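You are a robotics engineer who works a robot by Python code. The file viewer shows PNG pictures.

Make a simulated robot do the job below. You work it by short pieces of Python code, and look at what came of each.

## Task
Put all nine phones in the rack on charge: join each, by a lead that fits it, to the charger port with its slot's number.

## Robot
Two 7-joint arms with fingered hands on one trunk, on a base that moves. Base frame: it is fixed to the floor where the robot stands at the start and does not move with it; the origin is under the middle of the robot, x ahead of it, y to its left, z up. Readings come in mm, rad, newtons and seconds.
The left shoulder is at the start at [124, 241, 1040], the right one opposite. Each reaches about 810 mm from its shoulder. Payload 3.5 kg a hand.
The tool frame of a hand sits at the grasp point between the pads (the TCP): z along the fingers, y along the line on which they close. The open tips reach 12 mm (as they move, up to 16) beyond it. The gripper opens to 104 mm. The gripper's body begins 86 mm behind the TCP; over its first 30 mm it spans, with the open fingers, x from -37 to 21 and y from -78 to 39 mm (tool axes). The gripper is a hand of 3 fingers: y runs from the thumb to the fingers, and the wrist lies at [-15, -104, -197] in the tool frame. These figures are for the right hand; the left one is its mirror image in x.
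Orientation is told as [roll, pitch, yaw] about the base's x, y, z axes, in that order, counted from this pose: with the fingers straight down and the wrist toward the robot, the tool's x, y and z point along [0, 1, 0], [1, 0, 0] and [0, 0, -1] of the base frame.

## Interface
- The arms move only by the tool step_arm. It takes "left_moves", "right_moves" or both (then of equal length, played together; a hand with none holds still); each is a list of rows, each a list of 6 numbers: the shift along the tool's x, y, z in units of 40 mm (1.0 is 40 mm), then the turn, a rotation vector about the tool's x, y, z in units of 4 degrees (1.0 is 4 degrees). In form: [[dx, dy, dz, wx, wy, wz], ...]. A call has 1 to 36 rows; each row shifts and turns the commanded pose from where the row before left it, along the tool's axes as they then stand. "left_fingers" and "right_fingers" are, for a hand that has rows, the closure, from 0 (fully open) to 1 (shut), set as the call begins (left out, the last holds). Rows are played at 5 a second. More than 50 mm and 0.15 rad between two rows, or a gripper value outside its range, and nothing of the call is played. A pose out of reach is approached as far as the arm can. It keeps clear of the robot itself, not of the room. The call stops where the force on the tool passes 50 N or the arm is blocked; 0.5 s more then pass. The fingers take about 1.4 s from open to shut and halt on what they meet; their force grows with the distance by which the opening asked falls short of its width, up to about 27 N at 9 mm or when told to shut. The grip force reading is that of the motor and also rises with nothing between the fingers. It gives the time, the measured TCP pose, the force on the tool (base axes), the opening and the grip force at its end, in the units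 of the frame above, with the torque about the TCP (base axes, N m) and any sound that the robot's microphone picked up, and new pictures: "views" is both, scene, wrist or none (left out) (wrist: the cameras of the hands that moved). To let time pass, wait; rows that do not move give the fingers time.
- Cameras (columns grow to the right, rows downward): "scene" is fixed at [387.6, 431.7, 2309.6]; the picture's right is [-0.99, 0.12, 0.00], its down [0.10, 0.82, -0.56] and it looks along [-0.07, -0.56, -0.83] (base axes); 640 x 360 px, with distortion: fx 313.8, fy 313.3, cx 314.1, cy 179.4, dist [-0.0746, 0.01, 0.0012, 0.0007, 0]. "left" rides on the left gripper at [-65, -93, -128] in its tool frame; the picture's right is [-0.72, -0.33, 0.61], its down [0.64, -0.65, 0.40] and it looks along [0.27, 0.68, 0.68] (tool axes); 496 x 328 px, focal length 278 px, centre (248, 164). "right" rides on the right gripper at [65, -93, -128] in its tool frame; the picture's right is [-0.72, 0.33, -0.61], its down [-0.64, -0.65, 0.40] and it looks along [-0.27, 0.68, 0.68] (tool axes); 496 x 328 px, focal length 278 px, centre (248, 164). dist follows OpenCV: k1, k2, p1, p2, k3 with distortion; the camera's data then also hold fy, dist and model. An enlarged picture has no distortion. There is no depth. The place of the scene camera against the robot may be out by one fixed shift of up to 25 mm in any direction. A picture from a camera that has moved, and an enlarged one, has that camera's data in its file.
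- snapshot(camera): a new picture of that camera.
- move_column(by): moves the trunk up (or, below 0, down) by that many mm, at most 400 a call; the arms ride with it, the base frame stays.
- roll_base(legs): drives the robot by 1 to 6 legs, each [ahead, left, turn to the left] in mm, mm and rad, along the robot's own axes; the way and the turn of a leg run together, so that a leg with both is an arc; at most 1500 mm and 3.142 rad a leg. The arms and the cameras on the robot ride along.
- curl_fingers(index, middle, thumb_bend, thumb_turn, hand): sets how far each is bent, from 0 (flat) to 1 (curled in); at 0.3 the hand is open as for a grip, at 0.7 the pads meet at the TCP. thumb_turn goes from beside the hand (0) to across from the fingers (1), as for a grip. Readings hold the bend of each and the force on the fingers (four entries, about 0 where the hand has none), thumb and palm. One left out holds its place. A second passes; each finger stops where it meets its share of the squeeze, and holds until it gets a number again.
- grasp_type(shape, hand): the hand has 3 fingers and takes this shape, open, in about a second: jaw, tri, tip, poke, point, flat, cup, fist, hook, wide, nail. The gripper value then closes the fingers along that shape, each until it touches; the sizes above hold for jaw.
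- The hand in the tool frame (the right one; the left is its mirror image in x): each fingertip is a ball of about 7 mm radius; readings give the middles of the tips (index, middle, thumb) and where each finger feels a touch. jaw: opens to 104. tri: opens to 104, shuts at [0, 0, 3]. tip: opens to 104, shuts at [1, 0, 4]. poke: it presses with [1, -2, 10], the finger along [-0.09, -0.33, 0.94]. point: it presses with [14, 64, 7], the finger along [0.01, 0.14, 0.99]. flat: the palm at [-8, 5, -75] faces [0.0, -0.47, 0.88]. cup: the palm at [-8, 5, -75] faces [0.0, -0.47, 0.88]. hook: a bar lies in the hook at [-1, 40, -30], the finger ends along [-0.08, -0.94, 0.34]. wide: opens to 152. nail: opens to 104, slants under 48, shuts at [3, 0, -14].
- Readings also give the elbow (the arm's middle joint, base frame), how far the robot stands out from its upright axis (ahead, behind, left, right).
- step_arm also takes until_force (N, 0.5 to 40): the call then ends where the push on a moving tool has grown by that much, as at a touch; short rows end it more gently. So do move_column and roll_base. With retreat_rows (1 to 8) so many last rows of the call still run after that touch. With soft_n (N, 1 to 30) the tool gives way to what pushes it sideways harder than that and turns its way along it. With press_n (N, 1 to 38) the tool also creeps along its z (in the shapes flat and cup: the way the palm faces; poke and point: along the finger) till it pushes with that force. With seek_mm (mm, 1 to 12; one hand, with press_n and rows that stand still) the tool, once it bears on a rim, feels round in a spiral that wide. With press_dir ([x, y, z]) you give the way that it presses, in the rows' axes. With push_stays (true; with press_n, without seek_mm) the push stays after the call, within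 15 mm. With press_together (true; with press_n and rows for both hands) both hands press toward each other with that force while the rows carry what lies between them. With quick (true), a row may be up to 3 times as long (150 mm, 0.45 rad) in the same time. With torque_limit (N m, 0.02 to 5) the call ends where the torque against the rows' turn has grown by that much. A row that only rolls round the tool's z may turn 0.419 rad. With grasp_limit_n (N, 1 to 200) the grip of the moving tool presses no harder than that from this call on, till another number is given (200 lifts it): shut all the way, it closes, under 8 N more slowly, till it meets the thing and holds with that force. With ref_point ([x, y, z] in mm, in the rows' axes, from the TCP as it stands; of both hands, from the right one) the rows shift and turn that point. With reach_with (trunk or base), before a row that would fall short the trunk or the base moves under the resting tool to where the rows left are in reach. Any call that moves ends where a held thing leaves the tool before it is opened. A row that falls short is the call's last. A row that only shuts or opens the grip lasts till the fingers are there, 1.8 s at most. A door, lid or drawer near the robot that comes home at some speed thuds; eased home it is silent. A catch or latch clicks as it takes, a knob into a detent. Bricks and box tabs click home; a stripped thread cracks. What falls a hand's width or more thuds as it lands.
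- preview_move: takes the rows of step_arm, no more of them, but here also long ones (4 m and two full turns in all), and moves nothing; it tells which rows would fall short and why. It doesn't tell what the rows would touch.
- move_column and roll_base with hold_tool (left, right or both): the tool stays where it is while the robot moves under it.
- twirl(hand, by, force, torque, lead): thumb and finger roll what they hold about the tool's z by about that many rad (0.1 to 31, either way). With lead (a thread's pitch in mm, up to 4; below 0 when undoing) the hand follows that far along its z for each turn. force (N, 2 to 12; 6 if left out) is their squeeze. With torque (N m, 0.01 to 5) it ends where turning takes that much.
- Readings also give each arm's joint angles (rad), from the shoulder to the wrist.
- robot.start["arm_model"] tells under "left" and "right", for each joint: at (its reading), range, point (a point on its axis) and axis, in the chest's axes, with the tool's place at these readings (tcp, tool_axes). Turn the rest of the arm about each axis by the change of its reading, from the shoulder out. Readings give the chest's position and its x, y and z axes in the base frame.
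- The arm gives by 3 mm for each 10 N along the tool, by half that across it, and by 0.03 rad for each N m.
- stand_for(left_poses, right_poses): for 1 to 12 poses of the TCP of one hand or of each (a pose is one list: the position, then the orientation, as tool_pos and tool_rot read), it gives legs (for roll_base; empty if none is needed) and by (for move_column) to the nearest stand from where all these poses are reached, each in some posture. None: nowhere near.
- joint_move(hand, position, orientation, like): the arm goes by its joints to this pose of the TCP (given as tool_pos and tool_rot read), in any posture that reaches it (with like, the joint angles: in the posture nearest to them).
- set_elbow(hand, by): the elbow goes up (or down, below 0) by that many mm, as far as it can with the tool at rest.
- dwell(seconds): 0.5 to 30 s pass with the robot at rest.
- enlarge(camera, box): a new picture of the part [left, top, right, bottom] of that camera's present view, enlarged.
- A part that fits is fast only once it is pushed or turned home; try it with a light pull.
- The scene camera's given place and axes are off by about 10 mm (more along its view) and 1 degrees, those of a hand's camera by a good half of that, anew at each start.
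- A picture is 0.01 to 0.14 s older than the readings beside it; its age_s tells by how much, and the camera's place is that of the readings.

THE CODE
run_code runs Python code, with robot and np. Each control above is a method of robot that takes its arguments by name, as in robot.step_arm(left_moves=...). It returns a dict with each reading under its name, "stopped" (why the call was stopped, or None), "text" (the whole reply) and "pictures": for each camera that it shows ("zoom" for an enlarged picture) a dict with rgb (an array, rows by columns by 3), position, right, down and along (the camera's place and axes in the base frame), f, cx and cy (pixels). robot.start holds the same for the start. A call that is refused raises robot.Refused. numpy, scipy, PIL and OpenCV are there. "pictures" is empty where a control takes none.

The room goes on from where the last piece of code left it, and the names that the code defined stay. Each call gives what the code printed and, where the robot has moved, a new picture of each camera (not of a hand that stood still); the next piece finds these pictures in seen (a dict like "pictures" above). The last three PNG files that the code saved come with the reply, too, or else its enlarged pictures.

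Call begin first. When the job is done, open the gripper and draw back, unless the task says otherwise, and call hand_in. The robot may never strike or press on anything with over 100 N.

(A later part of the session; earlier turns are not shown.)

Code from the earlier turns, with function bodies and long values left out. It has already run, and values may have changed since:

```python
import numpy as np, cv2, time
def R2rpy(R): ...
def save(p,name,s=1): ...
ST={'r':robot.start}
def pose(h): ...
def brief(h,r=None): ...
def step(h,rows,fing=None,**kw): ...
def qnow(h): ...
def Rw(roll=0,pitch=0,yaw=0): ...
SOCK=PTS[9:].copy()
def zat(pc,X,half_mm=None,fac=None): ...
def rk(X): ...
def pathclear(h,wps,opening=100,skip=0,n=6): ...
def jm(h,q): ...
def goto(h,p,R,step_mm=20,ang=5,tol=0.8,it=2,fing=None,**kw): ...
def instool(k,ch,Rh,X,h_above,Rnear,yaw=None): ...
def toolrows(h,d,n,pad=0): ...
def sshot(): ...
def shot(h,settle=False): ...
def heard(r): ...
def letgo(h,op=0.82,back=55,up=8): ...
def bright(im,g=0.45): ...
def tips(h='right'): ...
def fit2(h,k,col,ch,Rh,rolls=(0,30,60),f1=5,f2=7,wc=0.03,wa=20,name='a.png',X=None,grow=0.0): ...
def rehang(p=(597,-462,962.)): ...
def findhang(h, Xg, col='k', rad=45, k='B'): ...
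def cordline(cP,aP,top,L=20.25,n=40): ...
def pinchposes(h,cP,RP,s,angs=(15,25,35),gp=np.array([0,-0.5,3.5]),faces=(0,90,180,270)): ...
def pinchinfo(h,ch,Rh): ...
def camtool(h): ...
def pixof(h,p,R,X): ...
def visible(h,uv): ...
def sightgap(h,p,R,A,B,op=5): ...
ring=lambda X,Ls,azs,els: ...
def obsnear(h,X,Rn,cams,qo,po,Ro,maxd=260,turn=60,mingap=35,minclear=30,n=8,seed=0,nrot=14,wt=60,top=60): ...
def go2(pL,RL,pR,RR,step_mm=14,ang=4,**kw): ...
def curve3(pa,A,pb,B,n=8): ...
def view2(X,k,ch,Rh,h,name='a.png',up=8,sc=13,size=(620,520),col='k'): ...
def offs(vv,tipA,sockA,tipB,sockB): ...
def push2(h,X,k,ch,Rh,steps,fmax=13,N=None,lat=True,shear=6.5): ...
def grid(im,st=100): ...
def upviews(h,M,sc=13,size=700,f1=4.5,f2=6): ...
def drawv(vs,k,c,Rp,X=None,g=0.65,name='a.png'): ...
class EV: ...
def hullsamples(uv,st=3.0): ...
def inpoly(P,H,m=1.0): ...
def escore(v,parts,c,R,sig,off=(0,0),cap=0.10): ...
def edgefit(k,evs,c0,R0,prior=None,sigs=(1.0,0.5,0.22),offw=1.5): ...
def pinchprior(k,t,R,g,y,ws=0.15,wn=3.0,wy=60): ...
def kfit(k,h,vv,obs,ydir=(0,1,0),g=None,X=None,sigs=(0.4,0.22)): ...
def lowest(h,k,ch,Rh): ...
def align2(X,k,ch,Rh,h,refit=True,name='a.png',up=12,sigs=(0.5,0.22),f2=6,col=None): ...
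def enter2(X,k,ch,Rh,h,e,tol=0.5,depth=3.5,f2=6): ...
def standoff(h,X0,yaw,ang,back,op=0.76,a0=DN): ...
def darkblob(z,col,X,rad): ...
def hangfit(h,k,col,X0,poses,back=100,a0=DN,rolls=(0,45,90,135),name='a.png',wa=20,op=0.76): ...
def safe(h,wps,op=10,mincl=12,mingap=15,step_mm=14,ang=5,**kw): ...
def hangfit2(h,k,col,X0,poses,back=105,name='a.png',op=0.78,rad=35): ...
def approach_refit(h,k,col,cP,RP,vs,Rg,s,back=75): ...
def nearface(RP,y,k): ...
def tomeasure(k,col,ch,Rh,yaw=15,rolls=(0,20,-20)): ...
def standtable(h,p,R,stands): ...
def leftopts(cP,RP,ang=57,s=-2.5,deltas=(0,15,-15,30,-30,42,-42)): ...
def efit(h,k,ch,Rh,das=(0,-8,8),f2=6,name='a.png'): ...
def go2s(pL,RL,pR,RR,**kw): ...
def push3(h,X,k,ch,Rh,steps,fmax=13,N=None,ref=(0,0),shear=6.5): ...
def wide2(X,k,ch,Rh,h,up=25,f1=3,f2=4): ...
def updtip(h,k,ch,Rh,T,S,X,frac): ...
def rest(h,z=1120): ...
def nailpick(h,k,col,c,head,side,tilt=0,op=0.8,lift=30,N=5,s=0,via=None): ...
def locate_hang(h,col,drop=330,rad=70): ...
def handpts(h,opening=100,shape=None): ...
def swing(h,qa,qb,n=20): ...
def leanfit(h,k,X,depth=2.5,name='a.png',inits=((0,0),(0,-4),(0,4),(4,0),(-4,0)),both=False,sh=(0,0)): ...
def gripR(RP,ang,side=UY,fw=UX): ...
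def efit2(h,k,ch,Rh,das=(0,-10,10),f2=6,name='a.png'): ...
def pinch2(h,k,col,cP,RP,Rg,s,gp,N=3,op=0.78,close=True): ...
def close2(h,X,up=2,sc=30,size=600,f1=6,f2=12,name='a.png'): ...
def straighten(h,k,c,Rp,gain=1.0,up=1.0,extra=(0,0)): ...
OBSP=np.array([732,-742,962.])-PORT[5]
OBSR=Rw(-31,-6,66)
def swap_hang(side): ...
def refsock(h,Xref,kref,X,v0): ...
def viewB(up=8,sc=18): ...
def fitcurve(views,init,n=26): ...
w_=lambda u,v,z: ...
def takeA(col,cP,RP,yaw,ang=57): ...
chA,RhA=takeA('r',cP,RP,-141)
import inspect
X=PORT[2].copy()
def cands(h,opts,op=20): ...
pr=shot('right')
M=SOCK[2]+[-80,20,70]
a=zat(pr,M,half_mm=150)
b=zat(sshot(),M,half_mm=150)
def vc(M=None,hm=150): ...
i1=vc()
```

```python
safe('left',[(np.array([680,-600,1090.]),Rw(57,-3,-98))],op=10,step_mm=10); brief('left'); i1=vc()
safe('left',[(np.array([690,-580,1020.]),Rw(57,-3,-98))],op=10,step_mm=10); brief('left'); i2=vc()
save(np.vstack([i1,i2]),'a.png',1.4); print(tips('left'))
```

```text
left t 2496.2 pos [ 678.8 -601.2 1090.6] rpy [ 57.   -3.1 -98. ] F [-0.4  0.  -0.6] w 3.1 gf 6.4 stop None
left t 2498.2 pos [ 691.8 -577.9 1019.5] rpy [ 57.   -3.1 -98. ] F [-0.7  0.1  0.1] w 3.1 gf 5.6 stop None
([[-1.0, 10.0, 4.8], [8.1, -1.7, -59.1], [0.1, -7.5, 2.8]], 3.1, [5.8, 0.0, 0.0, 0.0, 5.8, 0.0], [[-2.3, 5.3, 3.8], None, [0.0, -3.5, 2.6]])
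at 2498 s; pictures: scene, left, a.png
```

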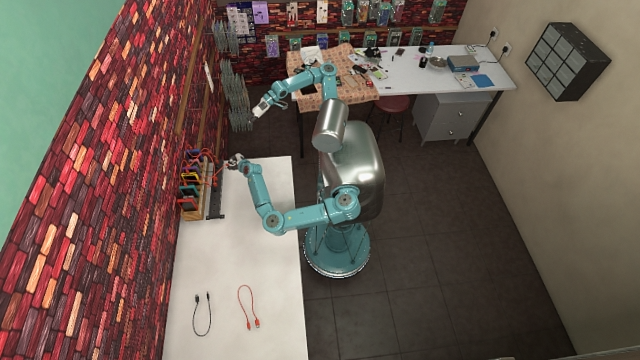

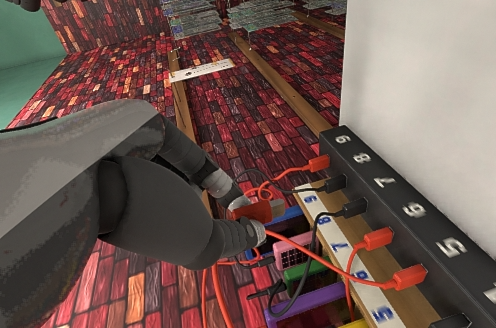

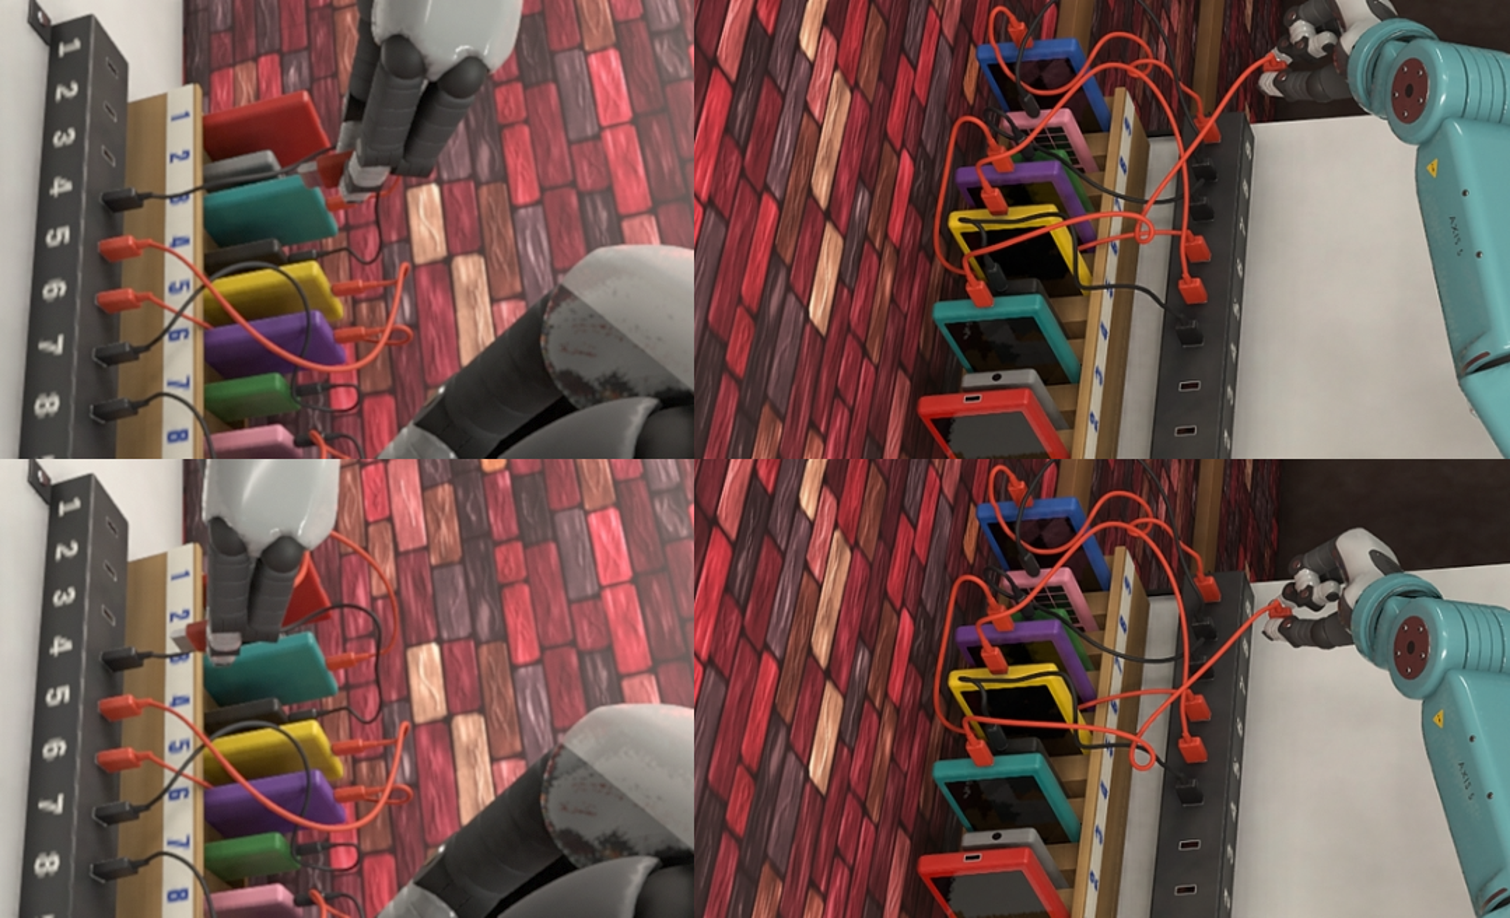

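```python
pI,RI=instool('A',chA,RhA,X,25,Rw(50,0,-80))
safe('left',[(np.array([715,-510,985.]),Rw(57,-3,-95))],op=10,step_mm=10); brief('left'); i1=vc()
safe('left',[(pI+[-25,0,12],RI),(pI+[0,0,3],RI)],op=10,step_mm=8); brief('left'); i2=vc()
save(np.vstack([i1,i2]),'a.png',1.4); print(tips('left'))
```

```text
left t 2500.1 pos [ 715.7 -513.4  984.6] rpy [ 57.1  -3.2 -95.4] F [0.1 0.6 1. ] w 3.1 gf 5.5 stop None
left t 2502.9 pos [ 777.3 -475.2  953.8] rpy [ 57.1  -3.3 -91. ] F [-0.8 -0.2 -0.9] w 3.1 gf 5.8 stop None
([[-1.0, 10.0, 4.8], [8.1, -1.7, -59.1], [0.1, -7.5, 2.8]], 3.1, [5.7, 0.0, 0.0, 0.0, 5.6, 0.1], [[-1.4, 4.9, 4.0], None, [-0.4, -3.2, 3.0]])
at 2503 s; pictures: scene, left, a.png
```

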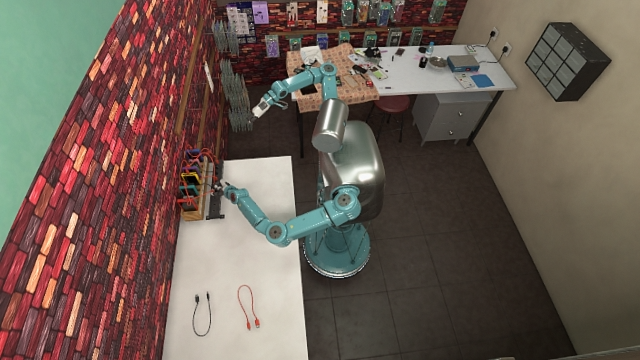

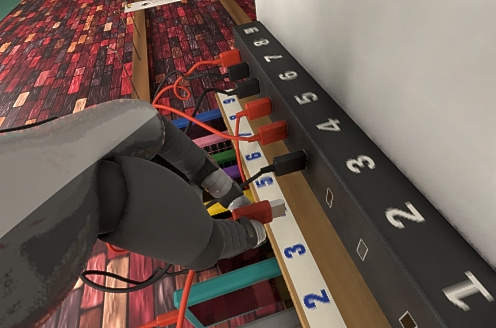

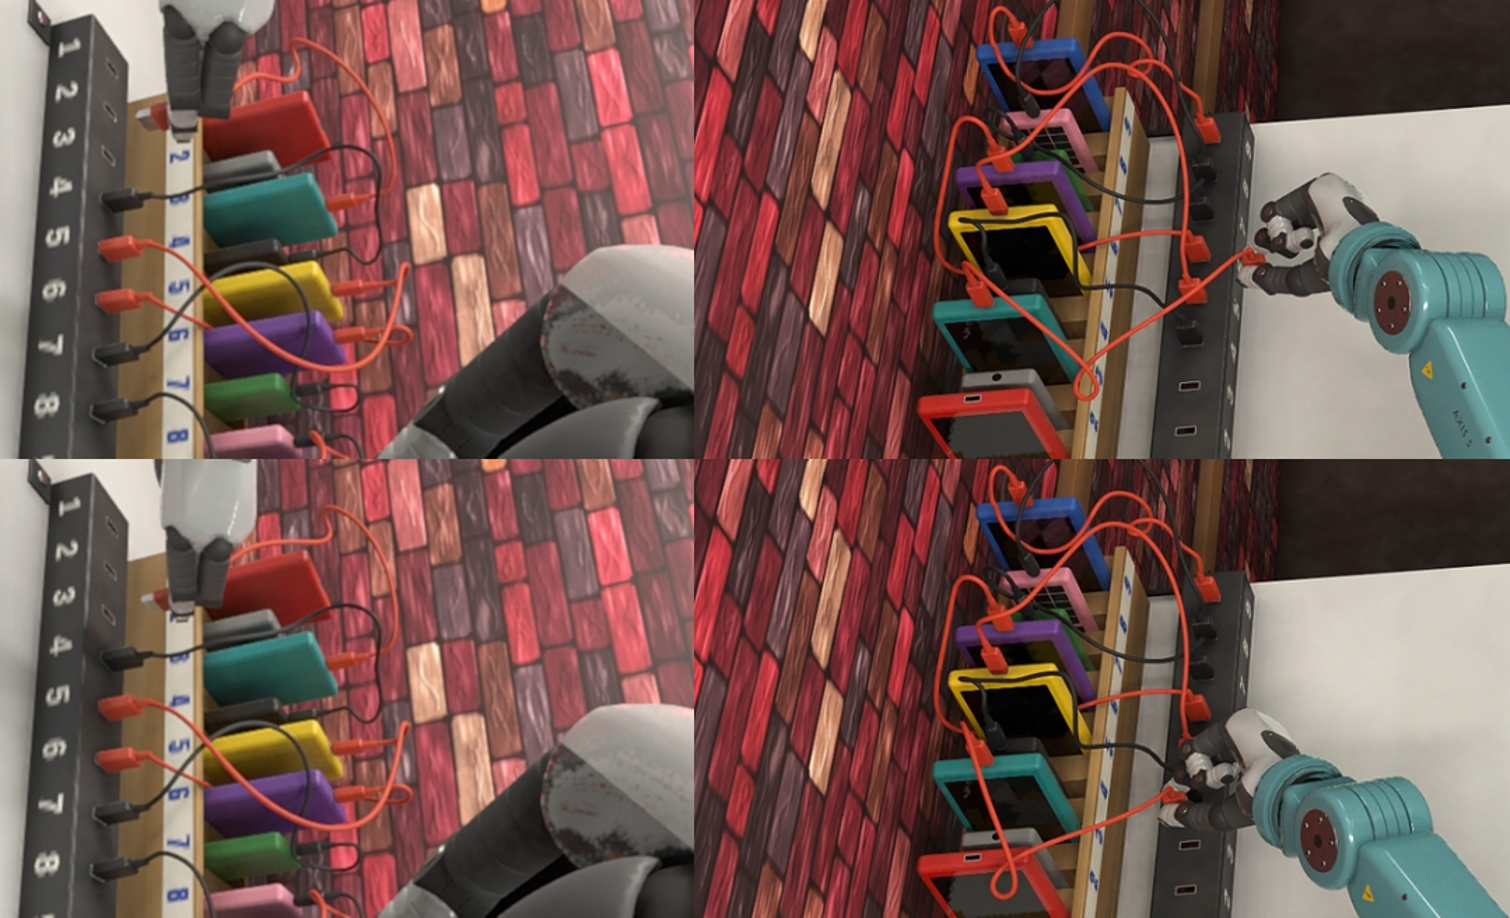

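```python
po=X+OBSP+[-10,0,0]
safe('right',[(po+[-70,-70,80],OBSR),(po,OBSR)],op=20,step_mm=18); print(qnow('right'))
pI,RI=instool('A',chA,RhA,X,14,pose('left')[1]); r=goto('left',pI,RI,6)
e,chA2,RhA2,vv=align2(X,'A',chA,RhA,'left'); pinchinfo('left',chA2,RhA2)
```

```text
[ 1.15  0.78 -0.96  1.67  1.06 -0.89 -0.54]
to socket [  2.01   0.14 -14.71] readings [ -0.   -0.1 -14.9] lean [ 0.7 -1.4] yaw 2.8 score -41 [([0.59, -0.48], 0.84), ([-0.43, 0.88], 0.96)] shift [-0.9 -0.1 -0.6]
pinch centre in plug frame [-4.3 -1.  -2.9] pinch line [ 0.03 -0.02 -1.  ]
at 2509 s; pictures: scene, right, left, a.png
```

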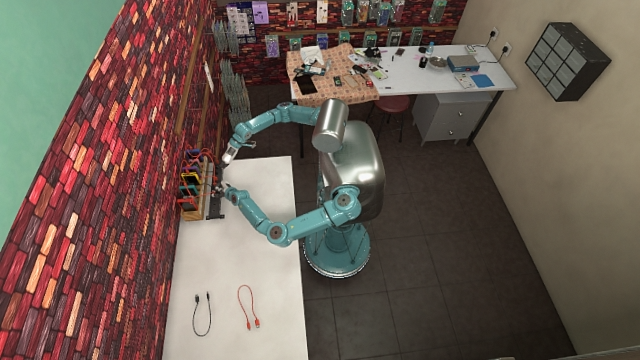

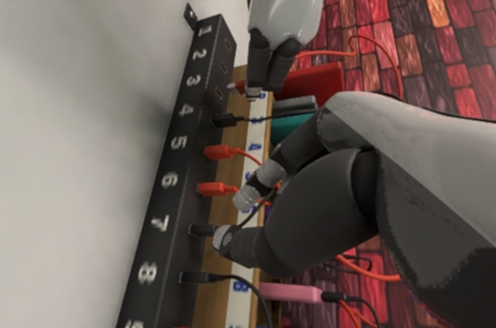

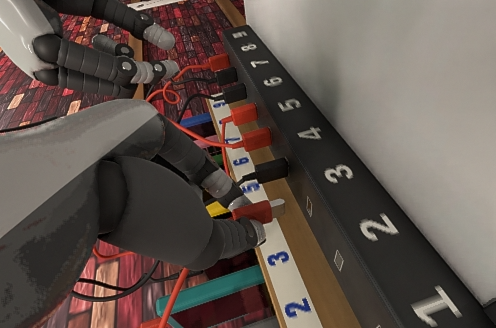

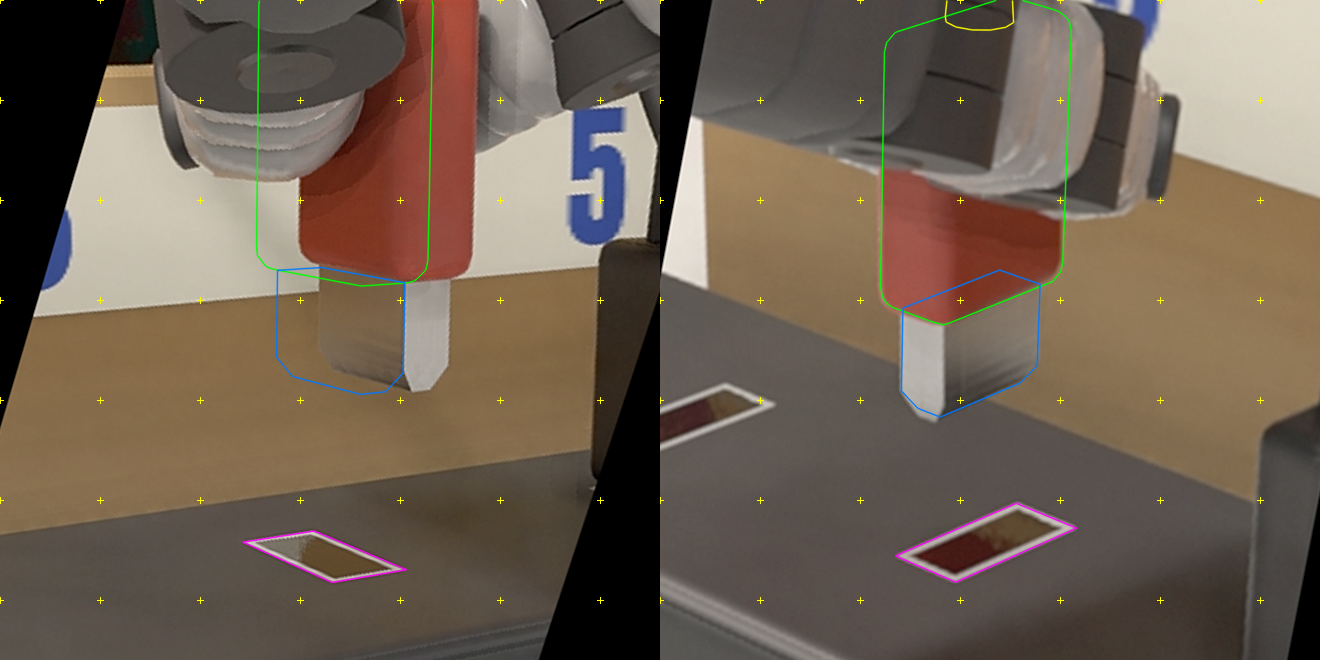

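```python
chA,RhA=kfit('A','left',vv,[(0,386,271,12),(0,384,380,21),(1,312,297,12),(1,308,398,21)],ydir=(0,1,0),X=X); pinchinfo('left',chA,RhA)
e,chA,RhA,vv=align2(X,'A',chA,RhA,'left'); pinchinfo('left',chA,RhA)
```

```text
key res [ 0.   0.4  0.2  0.4  0.1 -0.4 -0.  -0.3]
key [-5.59  1.1   1.78] [-0.85 -0.09  0.51] edge -64.3 [-5.68  0.83  1.4 ] [-0.83 -0.07  0.55] thick [-0.04  1.    0.08] [-0.1  -0.07 -0.14  0.21]
pinch centre in plug frame [-3.1  4.9  0.4] pinch line [0.04 0.02 1.  ]
to socket [  4.62   2.64 -15.74] readings [  4.6   2.3 -15.5] lean [-0.6 -0.8] yaw 2.9 score -64 [([0.02, -0.06], 0.83), ([-0.1, 0.27], 0.96)] shift [ 0.  -0.1 -0. ]
pinch centre in plug frame [-3.   4.9  0.5] pinch line [0.04 0.01 1.  ]
at 2509 s; pictures: a.png
```

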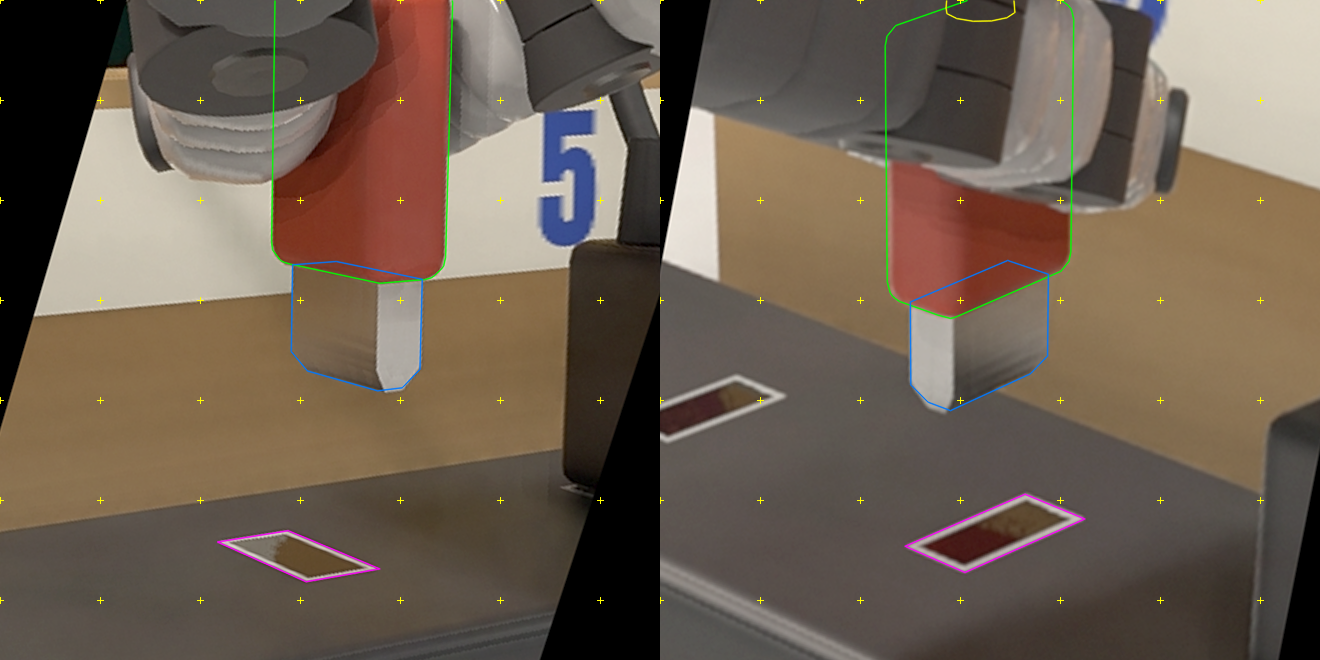

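```python
ok,chA,RhA=enter2(X,'A',chA,RhA,'left',e); print(ok)
```

```text
to socket [ 0.73  0.63 -3.93] readings [ 1.2  0.2 -3.5] lean [-0.9 -0.1] yaw -0.4 score -70 [([0.15, 0.09], 0.79), ([0.11, -0.04], 0.89)] shift [0.1 0.1 0.1]
to socket [ 0.57  0.73 -2.34] readings [ 0.4  0.1 -2.6] lean [-0.4 -0.2] yaw -0.7 score -66 [([0.09, -0.12], 0.83), ([0.06, 0.5], 0.78)] shift [-0.2  0.   0.2]
to socket [-0.57 -0.37 -2.07] readings [-0.7 -0.1 -1.2] lean [-0.  -0.3] yaw -0.7 score -64 [([0.17, 0.31], 0.83), ([-0.27, -0.28], 0.84)] shift [ 0.3 -0.2 -0.3]
tip [-1.6  0.6 -3.9] F [1.1, 0.3, 2.6] ([[-1.0, 10.0, 4.8], [8.1, -1.7, -59.1], [0.1, -7.5, 2.8]], 3.1, [5.9, 0.1, 0.0, 0.1, 5.9, 0.0], [[0.4, 4.5, 4.2], None, [0.1, -2.8, 3.0]]) []
tip by readings [-0.59  0.76 -2.9 ] lean [-0.2 -0.2]
True
at 2513 s; pictures: scene, left, a.png, b.png
```

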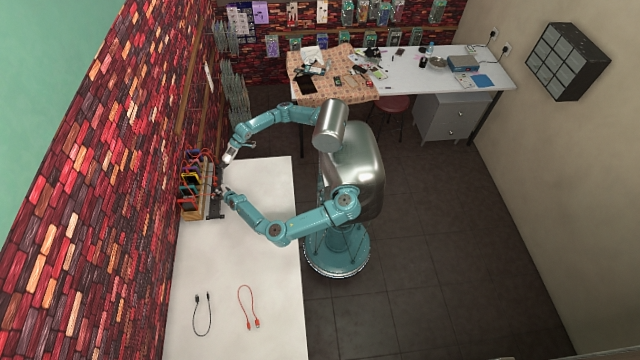

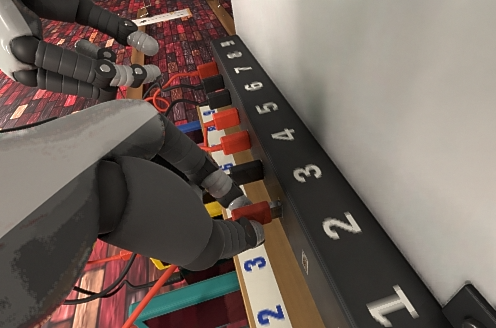

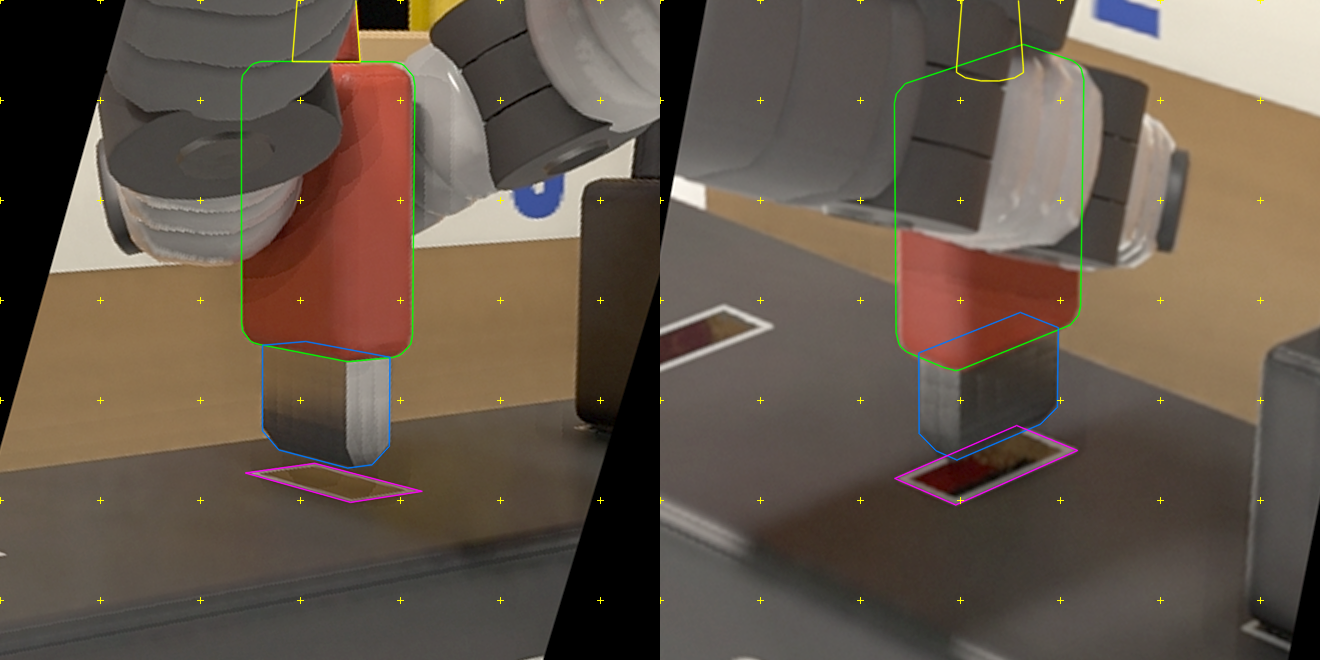

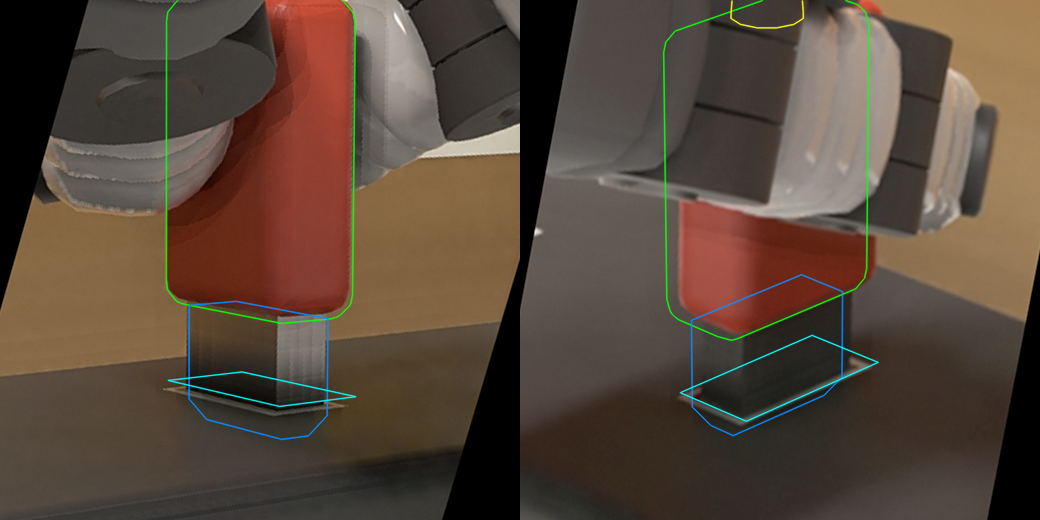

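```python
s=push3('left',X,'A',chA,RhA,[1.5,1.5,1.5],fmax=5,N=8)
c,Rp,vv=leanfit('left','A',X,4.0,both=True)
```

```text
tip [-1.7  1.1 -4.4] F [-0.2 -0.9  3.6] ff 7.9 0.0 7.4 [-1.  10.   4.8] [ 0.1 -7.5  2.8] None []
tip [-0.9 -0.3 -4.2] F [ 0.  -0.6  5.1] ff 7.8 0.0 7.6 [-1.  10.   4.8] [ 0.9 -7.6  3.8] None []
-46.5 tip [-0.9  0.6 -3. ] lean [-0.1 -1. ] yaw -1.1 [ 0.1  0.4 -0.3 -0.1]
-46.4 tip [-0.8  0.4 -3.1] lean [-0.1 -1. ] yaw -0.8 [ 0.1  0.3 -0.5 -0.2]
-46.4 tip [-0.7  0.5 -3.1] lean [-0.1 -0.8] yaw -1.0 [ 0.2  0.3 -0.4 -0.1]
at 2514 s; pictures: scene, a.png
```

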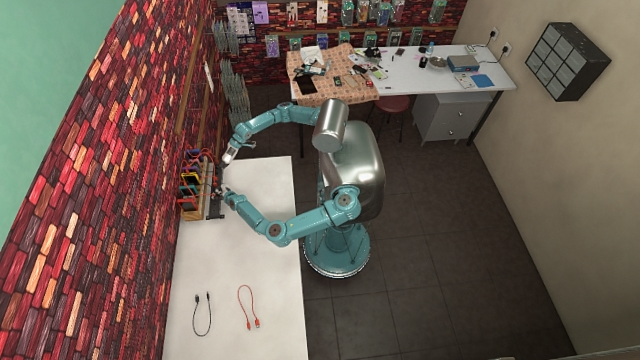

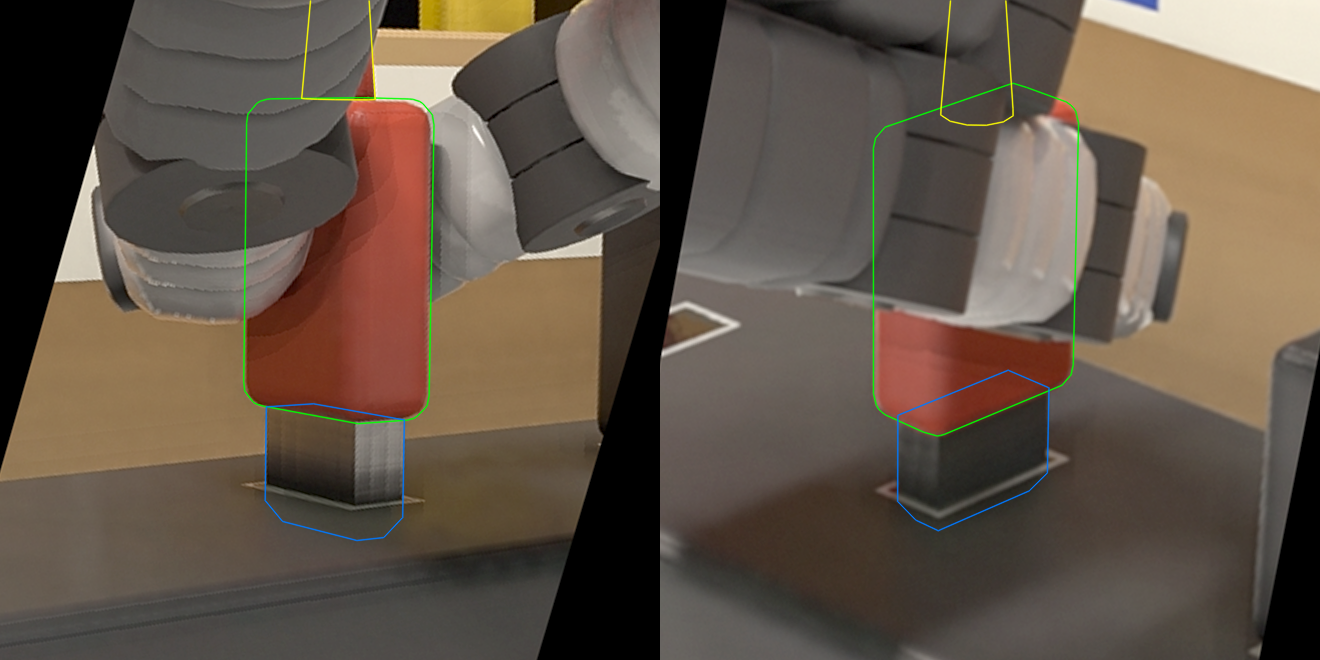

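```python
s=push3('left',X,'A',chA,RhA,[2,2,2,2,1.5,1.5],fmax=11,N=11,ref=(-0.8,0.4)); print(s)
c,Rp,vv=leanfit('left','A',X,8.5 if s else 5.5,both=True)
```

```text
tip [-0.4 -1.4 -4.1] F [ 1.  -1.5  5.4] ff 10.0 0.1 9.3 [-2.5 10.5  5.8] [ 1.5 -6.9  1.7] None []
tip [ 0.4 -0.2 -6.8] F [ 1.7 -2.   9.3] ff 10.8 0.1 10.1 [-2.5 10.5  5.8] [ 0.1 -7.   3.3] None []
tip [ 0.5 -0.1 -7.2] F [ 1.8  0.1 10.4] ff 10.9 0.1 10.4 [-2.5 10.5  5.8] [ 0.1 -7.   3.3] None []
tip [ 0.3 -0.2 -7.3] F [ 1.3 -2.  12. ] ff 11.0 0.1 11.1 [-2.5 10.5  5.8] [ 0.8 -7.   3.5] None []
False
-37.0 tip [-0.2  1.  -5.3] lean [ 2.7 -5.7] yaw -0.2 [ 0.   0.  -0.   0.1]
-36.9 tip [-0.2  0.9 -5.3] lean [ 2.1 -5.1] yaw -0.5 [ 0.  -0.  -0.   0.1]
-36.8 tip [-0.2  0.9 -5.3] lean [ 2.2 -5. ] yaw -0.2 [-0.  -0.  -0.   0.1]
at 2517 s; pictures: scene, left, a.png
```

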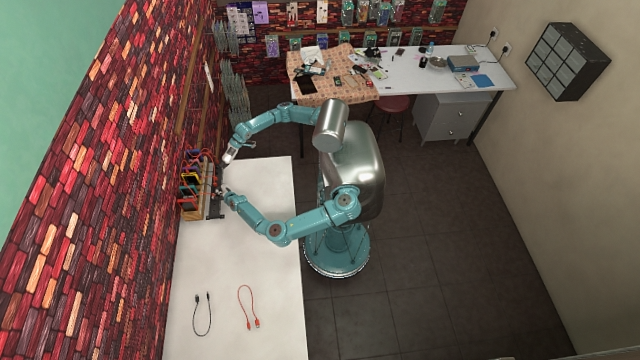

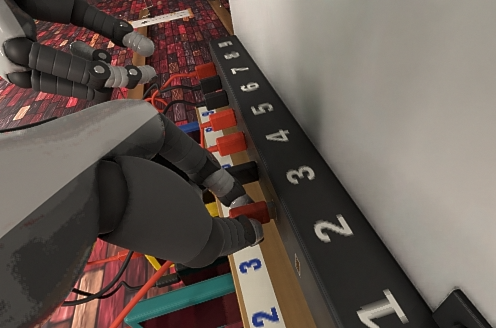

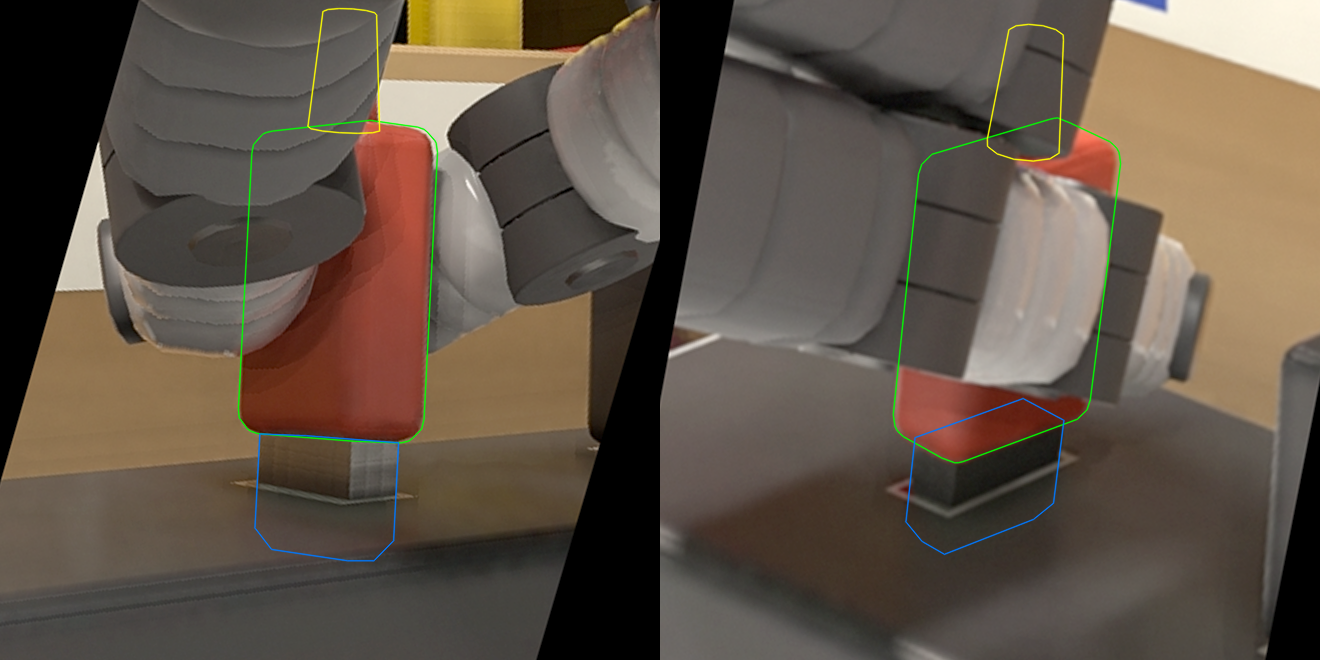

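```python
straighten('left','A',c,Rp,gain=1.0,up=0.5)
s=bool(heard(ST['r']))
if not s:
  for i in range(3):
    r=step('left',toolrows('left',np.array([0,0.3,-1.2]),2,0),grasp_limit_n=12); t,R=pose('left')
    print(rk(t)-rk(X),r['left_wrist_force'],tips('left')[0],r['left_finger forces'],heard(r))
    s=bool(heard(r))
    if s or r['left_wrist_force'][2]>14: break
c,Rp,vv=leanfit('left','A',X,8.5 if s else 5.5,both=True)
```

```text
after turn [2.5, -1.1, 8.2] [[-1.3, 10.0, 5.0], [8.1, -1.7, -59.1], [-0.5, -7.3, 1.9]] []
[ 0.34  4.41 17.51] [0.9, -0.6, 9.5] [[-1.3, 10.0, 5.0], [8.1, -1.7, -59.1], [0.2, -6.8, 2.6]] [11.8, 0.0, 0.0, 0.1, 10.9, 0.0] []
[-1.15  3.98 17.21] [2.5, -1.8, 9.5] [[-1.3, 10.0, 5.0], [8.1, -1.7, -59.1], [0.2, -6.8, 2.6]] [11.8, 0.1, 0.0, 0.1, 10.0, 0.1] []
[-0.65  4.19 15.01] [1.2, -1.3, 9.6] [[-1.3, 10.0, 5.0], [8.1, -1.7, -59.1], [0.2, -6.8, 2.6]] [11.5, 0.0, 0.1, 0.0, 10.6, 0.0] ['heard: snap']
-25.3 tip [-0.1  0.6 -8.6] lean [-1.6  3.2] yaw -0.6 [-0.  -0.  -0.2  0.2]
-25.3 tip [-0.1  0.4 -8.7] lean [-1.6  3.3] yaw -0.5 [-0.1 -0.1 -0.2  0.1]
-23.2 tip [ 0.1  1.2 -8.7] lean [-3.5 -0.4] yaw -0.6 [-0.3 -0.  -0.2  0.2]
at 2521 s; pictures: scene, left, a.png
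```

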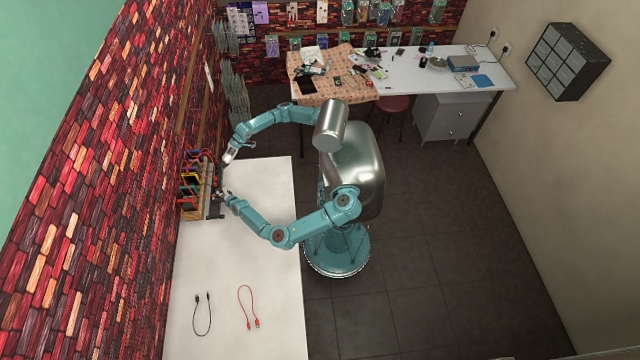

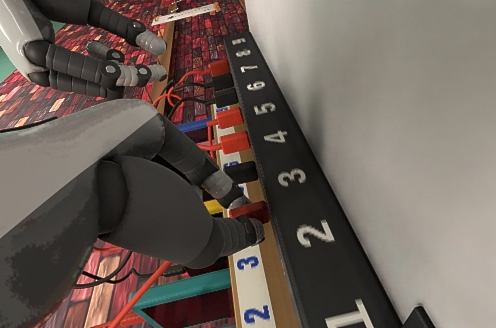

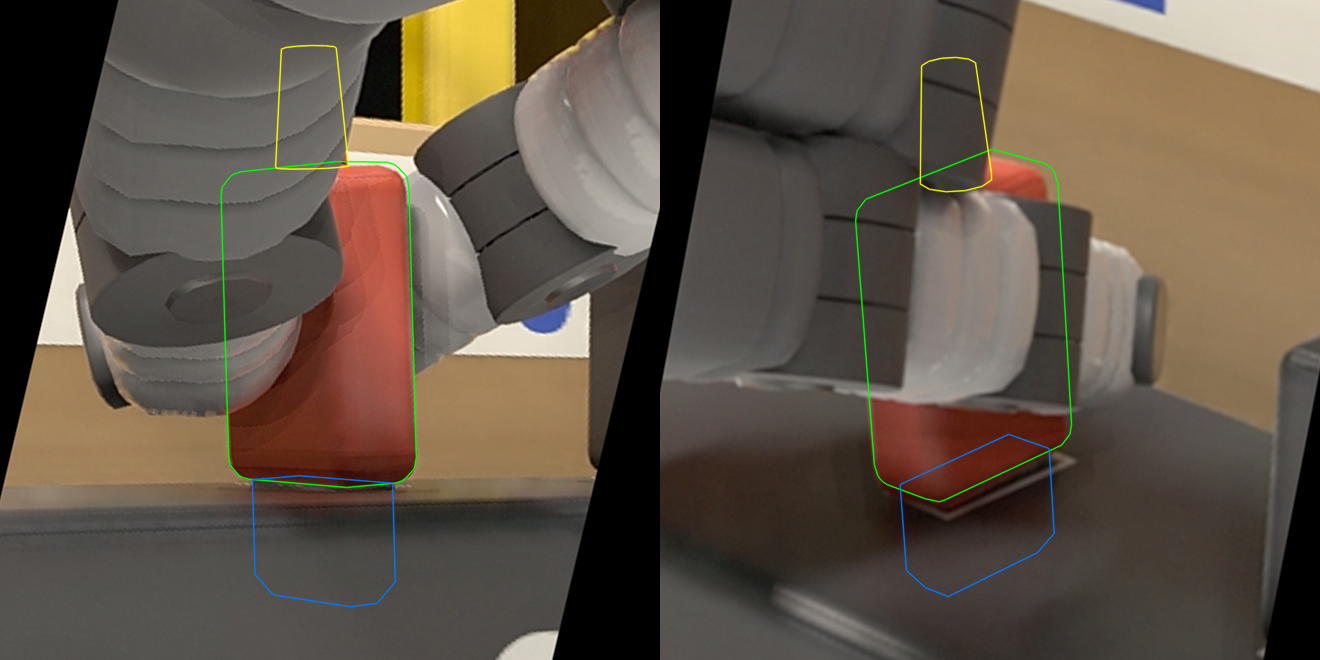

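```python
letgo('left',op=0.85)
safe('right',[(po+[-70,-70,80],OBSR),(np.array([560,-760,1100.]),Rw(-35,-10,60))],op=20,step_mm=20)
t,R=pose('left'); safe('left',[(np.array([660,-420,1030.]),Rw(57,-3,-88))],op=20,step_mm=16)
M=SOCK[1]+[-50,20,30]
zl=zat(shot('left'),M,half_mm=110); zr=zat(shot('right'),M,half_mm=110); zs=zat(sshot(),M,half_mm=110)
save(np.hstack([grid(bright(zl['rgb'],0.8)),grid(bright(zr['rgb'],0.8)),grid(zs['rgb'][:328])]),'a.png',1.2); print(zs['rgb'].shape)
```

```text
unload [0.9, -0.6, 3.6]
unload [-0.4, -1.0, 1.3]
left t 2526.9 pos [ 734.3 -460.6  952.2] rpy [ 59.4  -9.4 -94.5] F [ 0.5 -0.4 -0.4] w 15.9 gf 0.0 stop None
(358, 640, 3)
at 2532 s; pictures: scene, right, left, a.png
```

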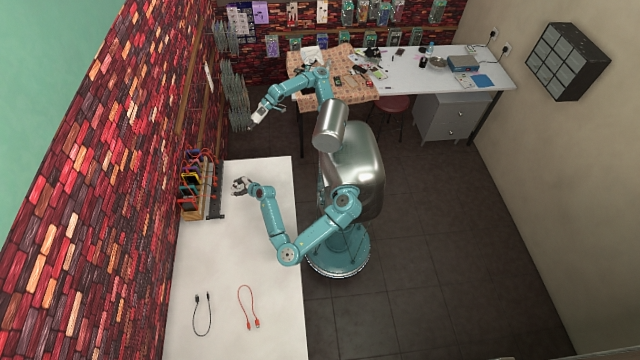

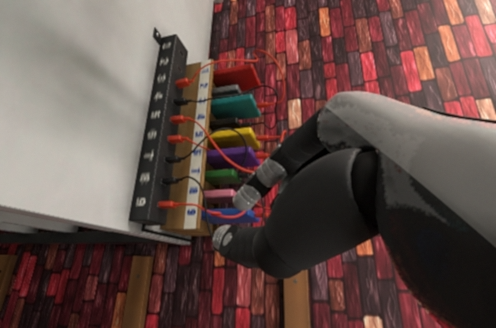

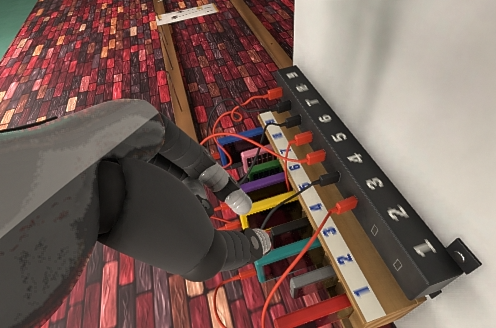

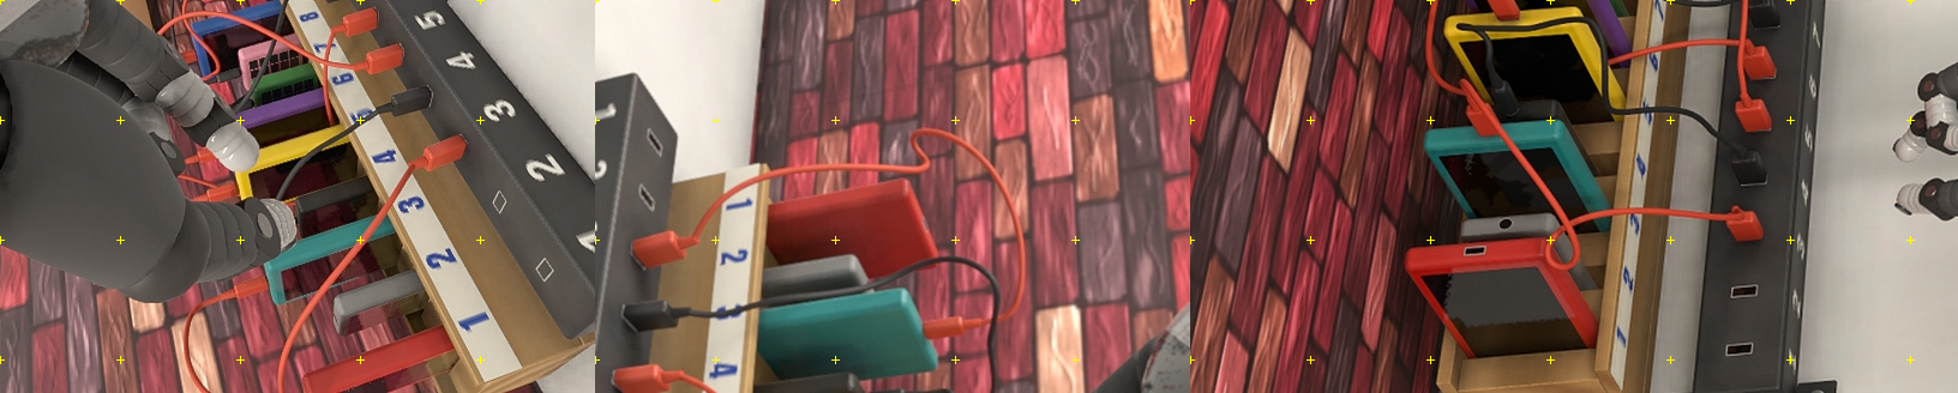

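```python
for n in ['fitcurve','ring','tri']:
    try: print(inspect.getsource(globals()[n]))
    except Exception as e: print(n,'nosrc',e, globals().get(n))
safe('left',[(np.array([670,-330,1070.]),Rw(57,-3,-88))],op=20,step_mm=16)
M=SOCK[1]+[-50,20,20]
zl=zat(shot('left'),M,half_mm=110); zr=zat(shot('right'),M,half_mm=110); zs=zat(sshot(),M,half_mm=110)
save(np.hstack([grid(bright(zl['rgb'],0.8),50),grid(bright(zr['rgb'],0.8),50),grid(zs['rgb'][:328],50)]),'a.png',1.2)
```

```text
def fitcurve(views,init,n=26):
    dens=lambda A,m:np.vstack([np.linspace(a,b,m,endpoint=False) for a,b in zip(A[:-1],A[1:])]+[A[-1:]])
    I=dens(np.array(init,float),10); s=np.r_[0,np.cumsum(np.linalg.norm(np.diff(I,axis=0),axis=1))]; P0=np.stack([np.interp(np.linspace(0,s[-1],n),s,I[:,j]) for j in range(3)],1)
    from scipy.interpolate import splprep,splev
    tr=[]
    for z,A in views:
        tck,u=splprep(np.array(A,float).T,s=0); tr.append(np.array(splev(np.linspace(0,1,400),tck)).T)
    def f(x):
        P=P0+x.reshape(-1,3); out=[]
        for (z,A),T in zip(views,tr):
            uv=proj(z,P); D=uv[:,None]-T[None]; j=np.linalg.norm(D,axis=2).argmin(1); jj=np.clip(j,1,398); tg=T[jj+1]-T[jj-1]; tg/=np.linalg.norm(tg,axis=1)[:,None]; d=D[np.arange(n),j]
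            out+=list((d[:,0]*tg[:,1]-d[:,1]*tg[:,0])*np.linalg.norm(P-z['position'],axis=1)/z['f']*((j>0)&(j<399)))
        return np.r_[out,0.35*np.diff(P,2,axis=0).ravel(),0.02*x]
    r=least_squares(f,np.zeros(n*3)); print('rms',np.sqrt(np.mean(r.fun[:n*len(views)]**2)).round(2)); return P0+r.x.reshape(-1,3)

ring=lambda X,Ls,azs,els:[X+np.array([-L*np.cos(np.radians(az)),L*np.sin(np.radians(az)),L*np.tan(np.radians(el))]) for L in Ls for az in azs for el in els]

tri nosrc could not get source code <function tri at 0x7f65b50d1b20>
at 2534 s; pictures: scene, left, a.png
```

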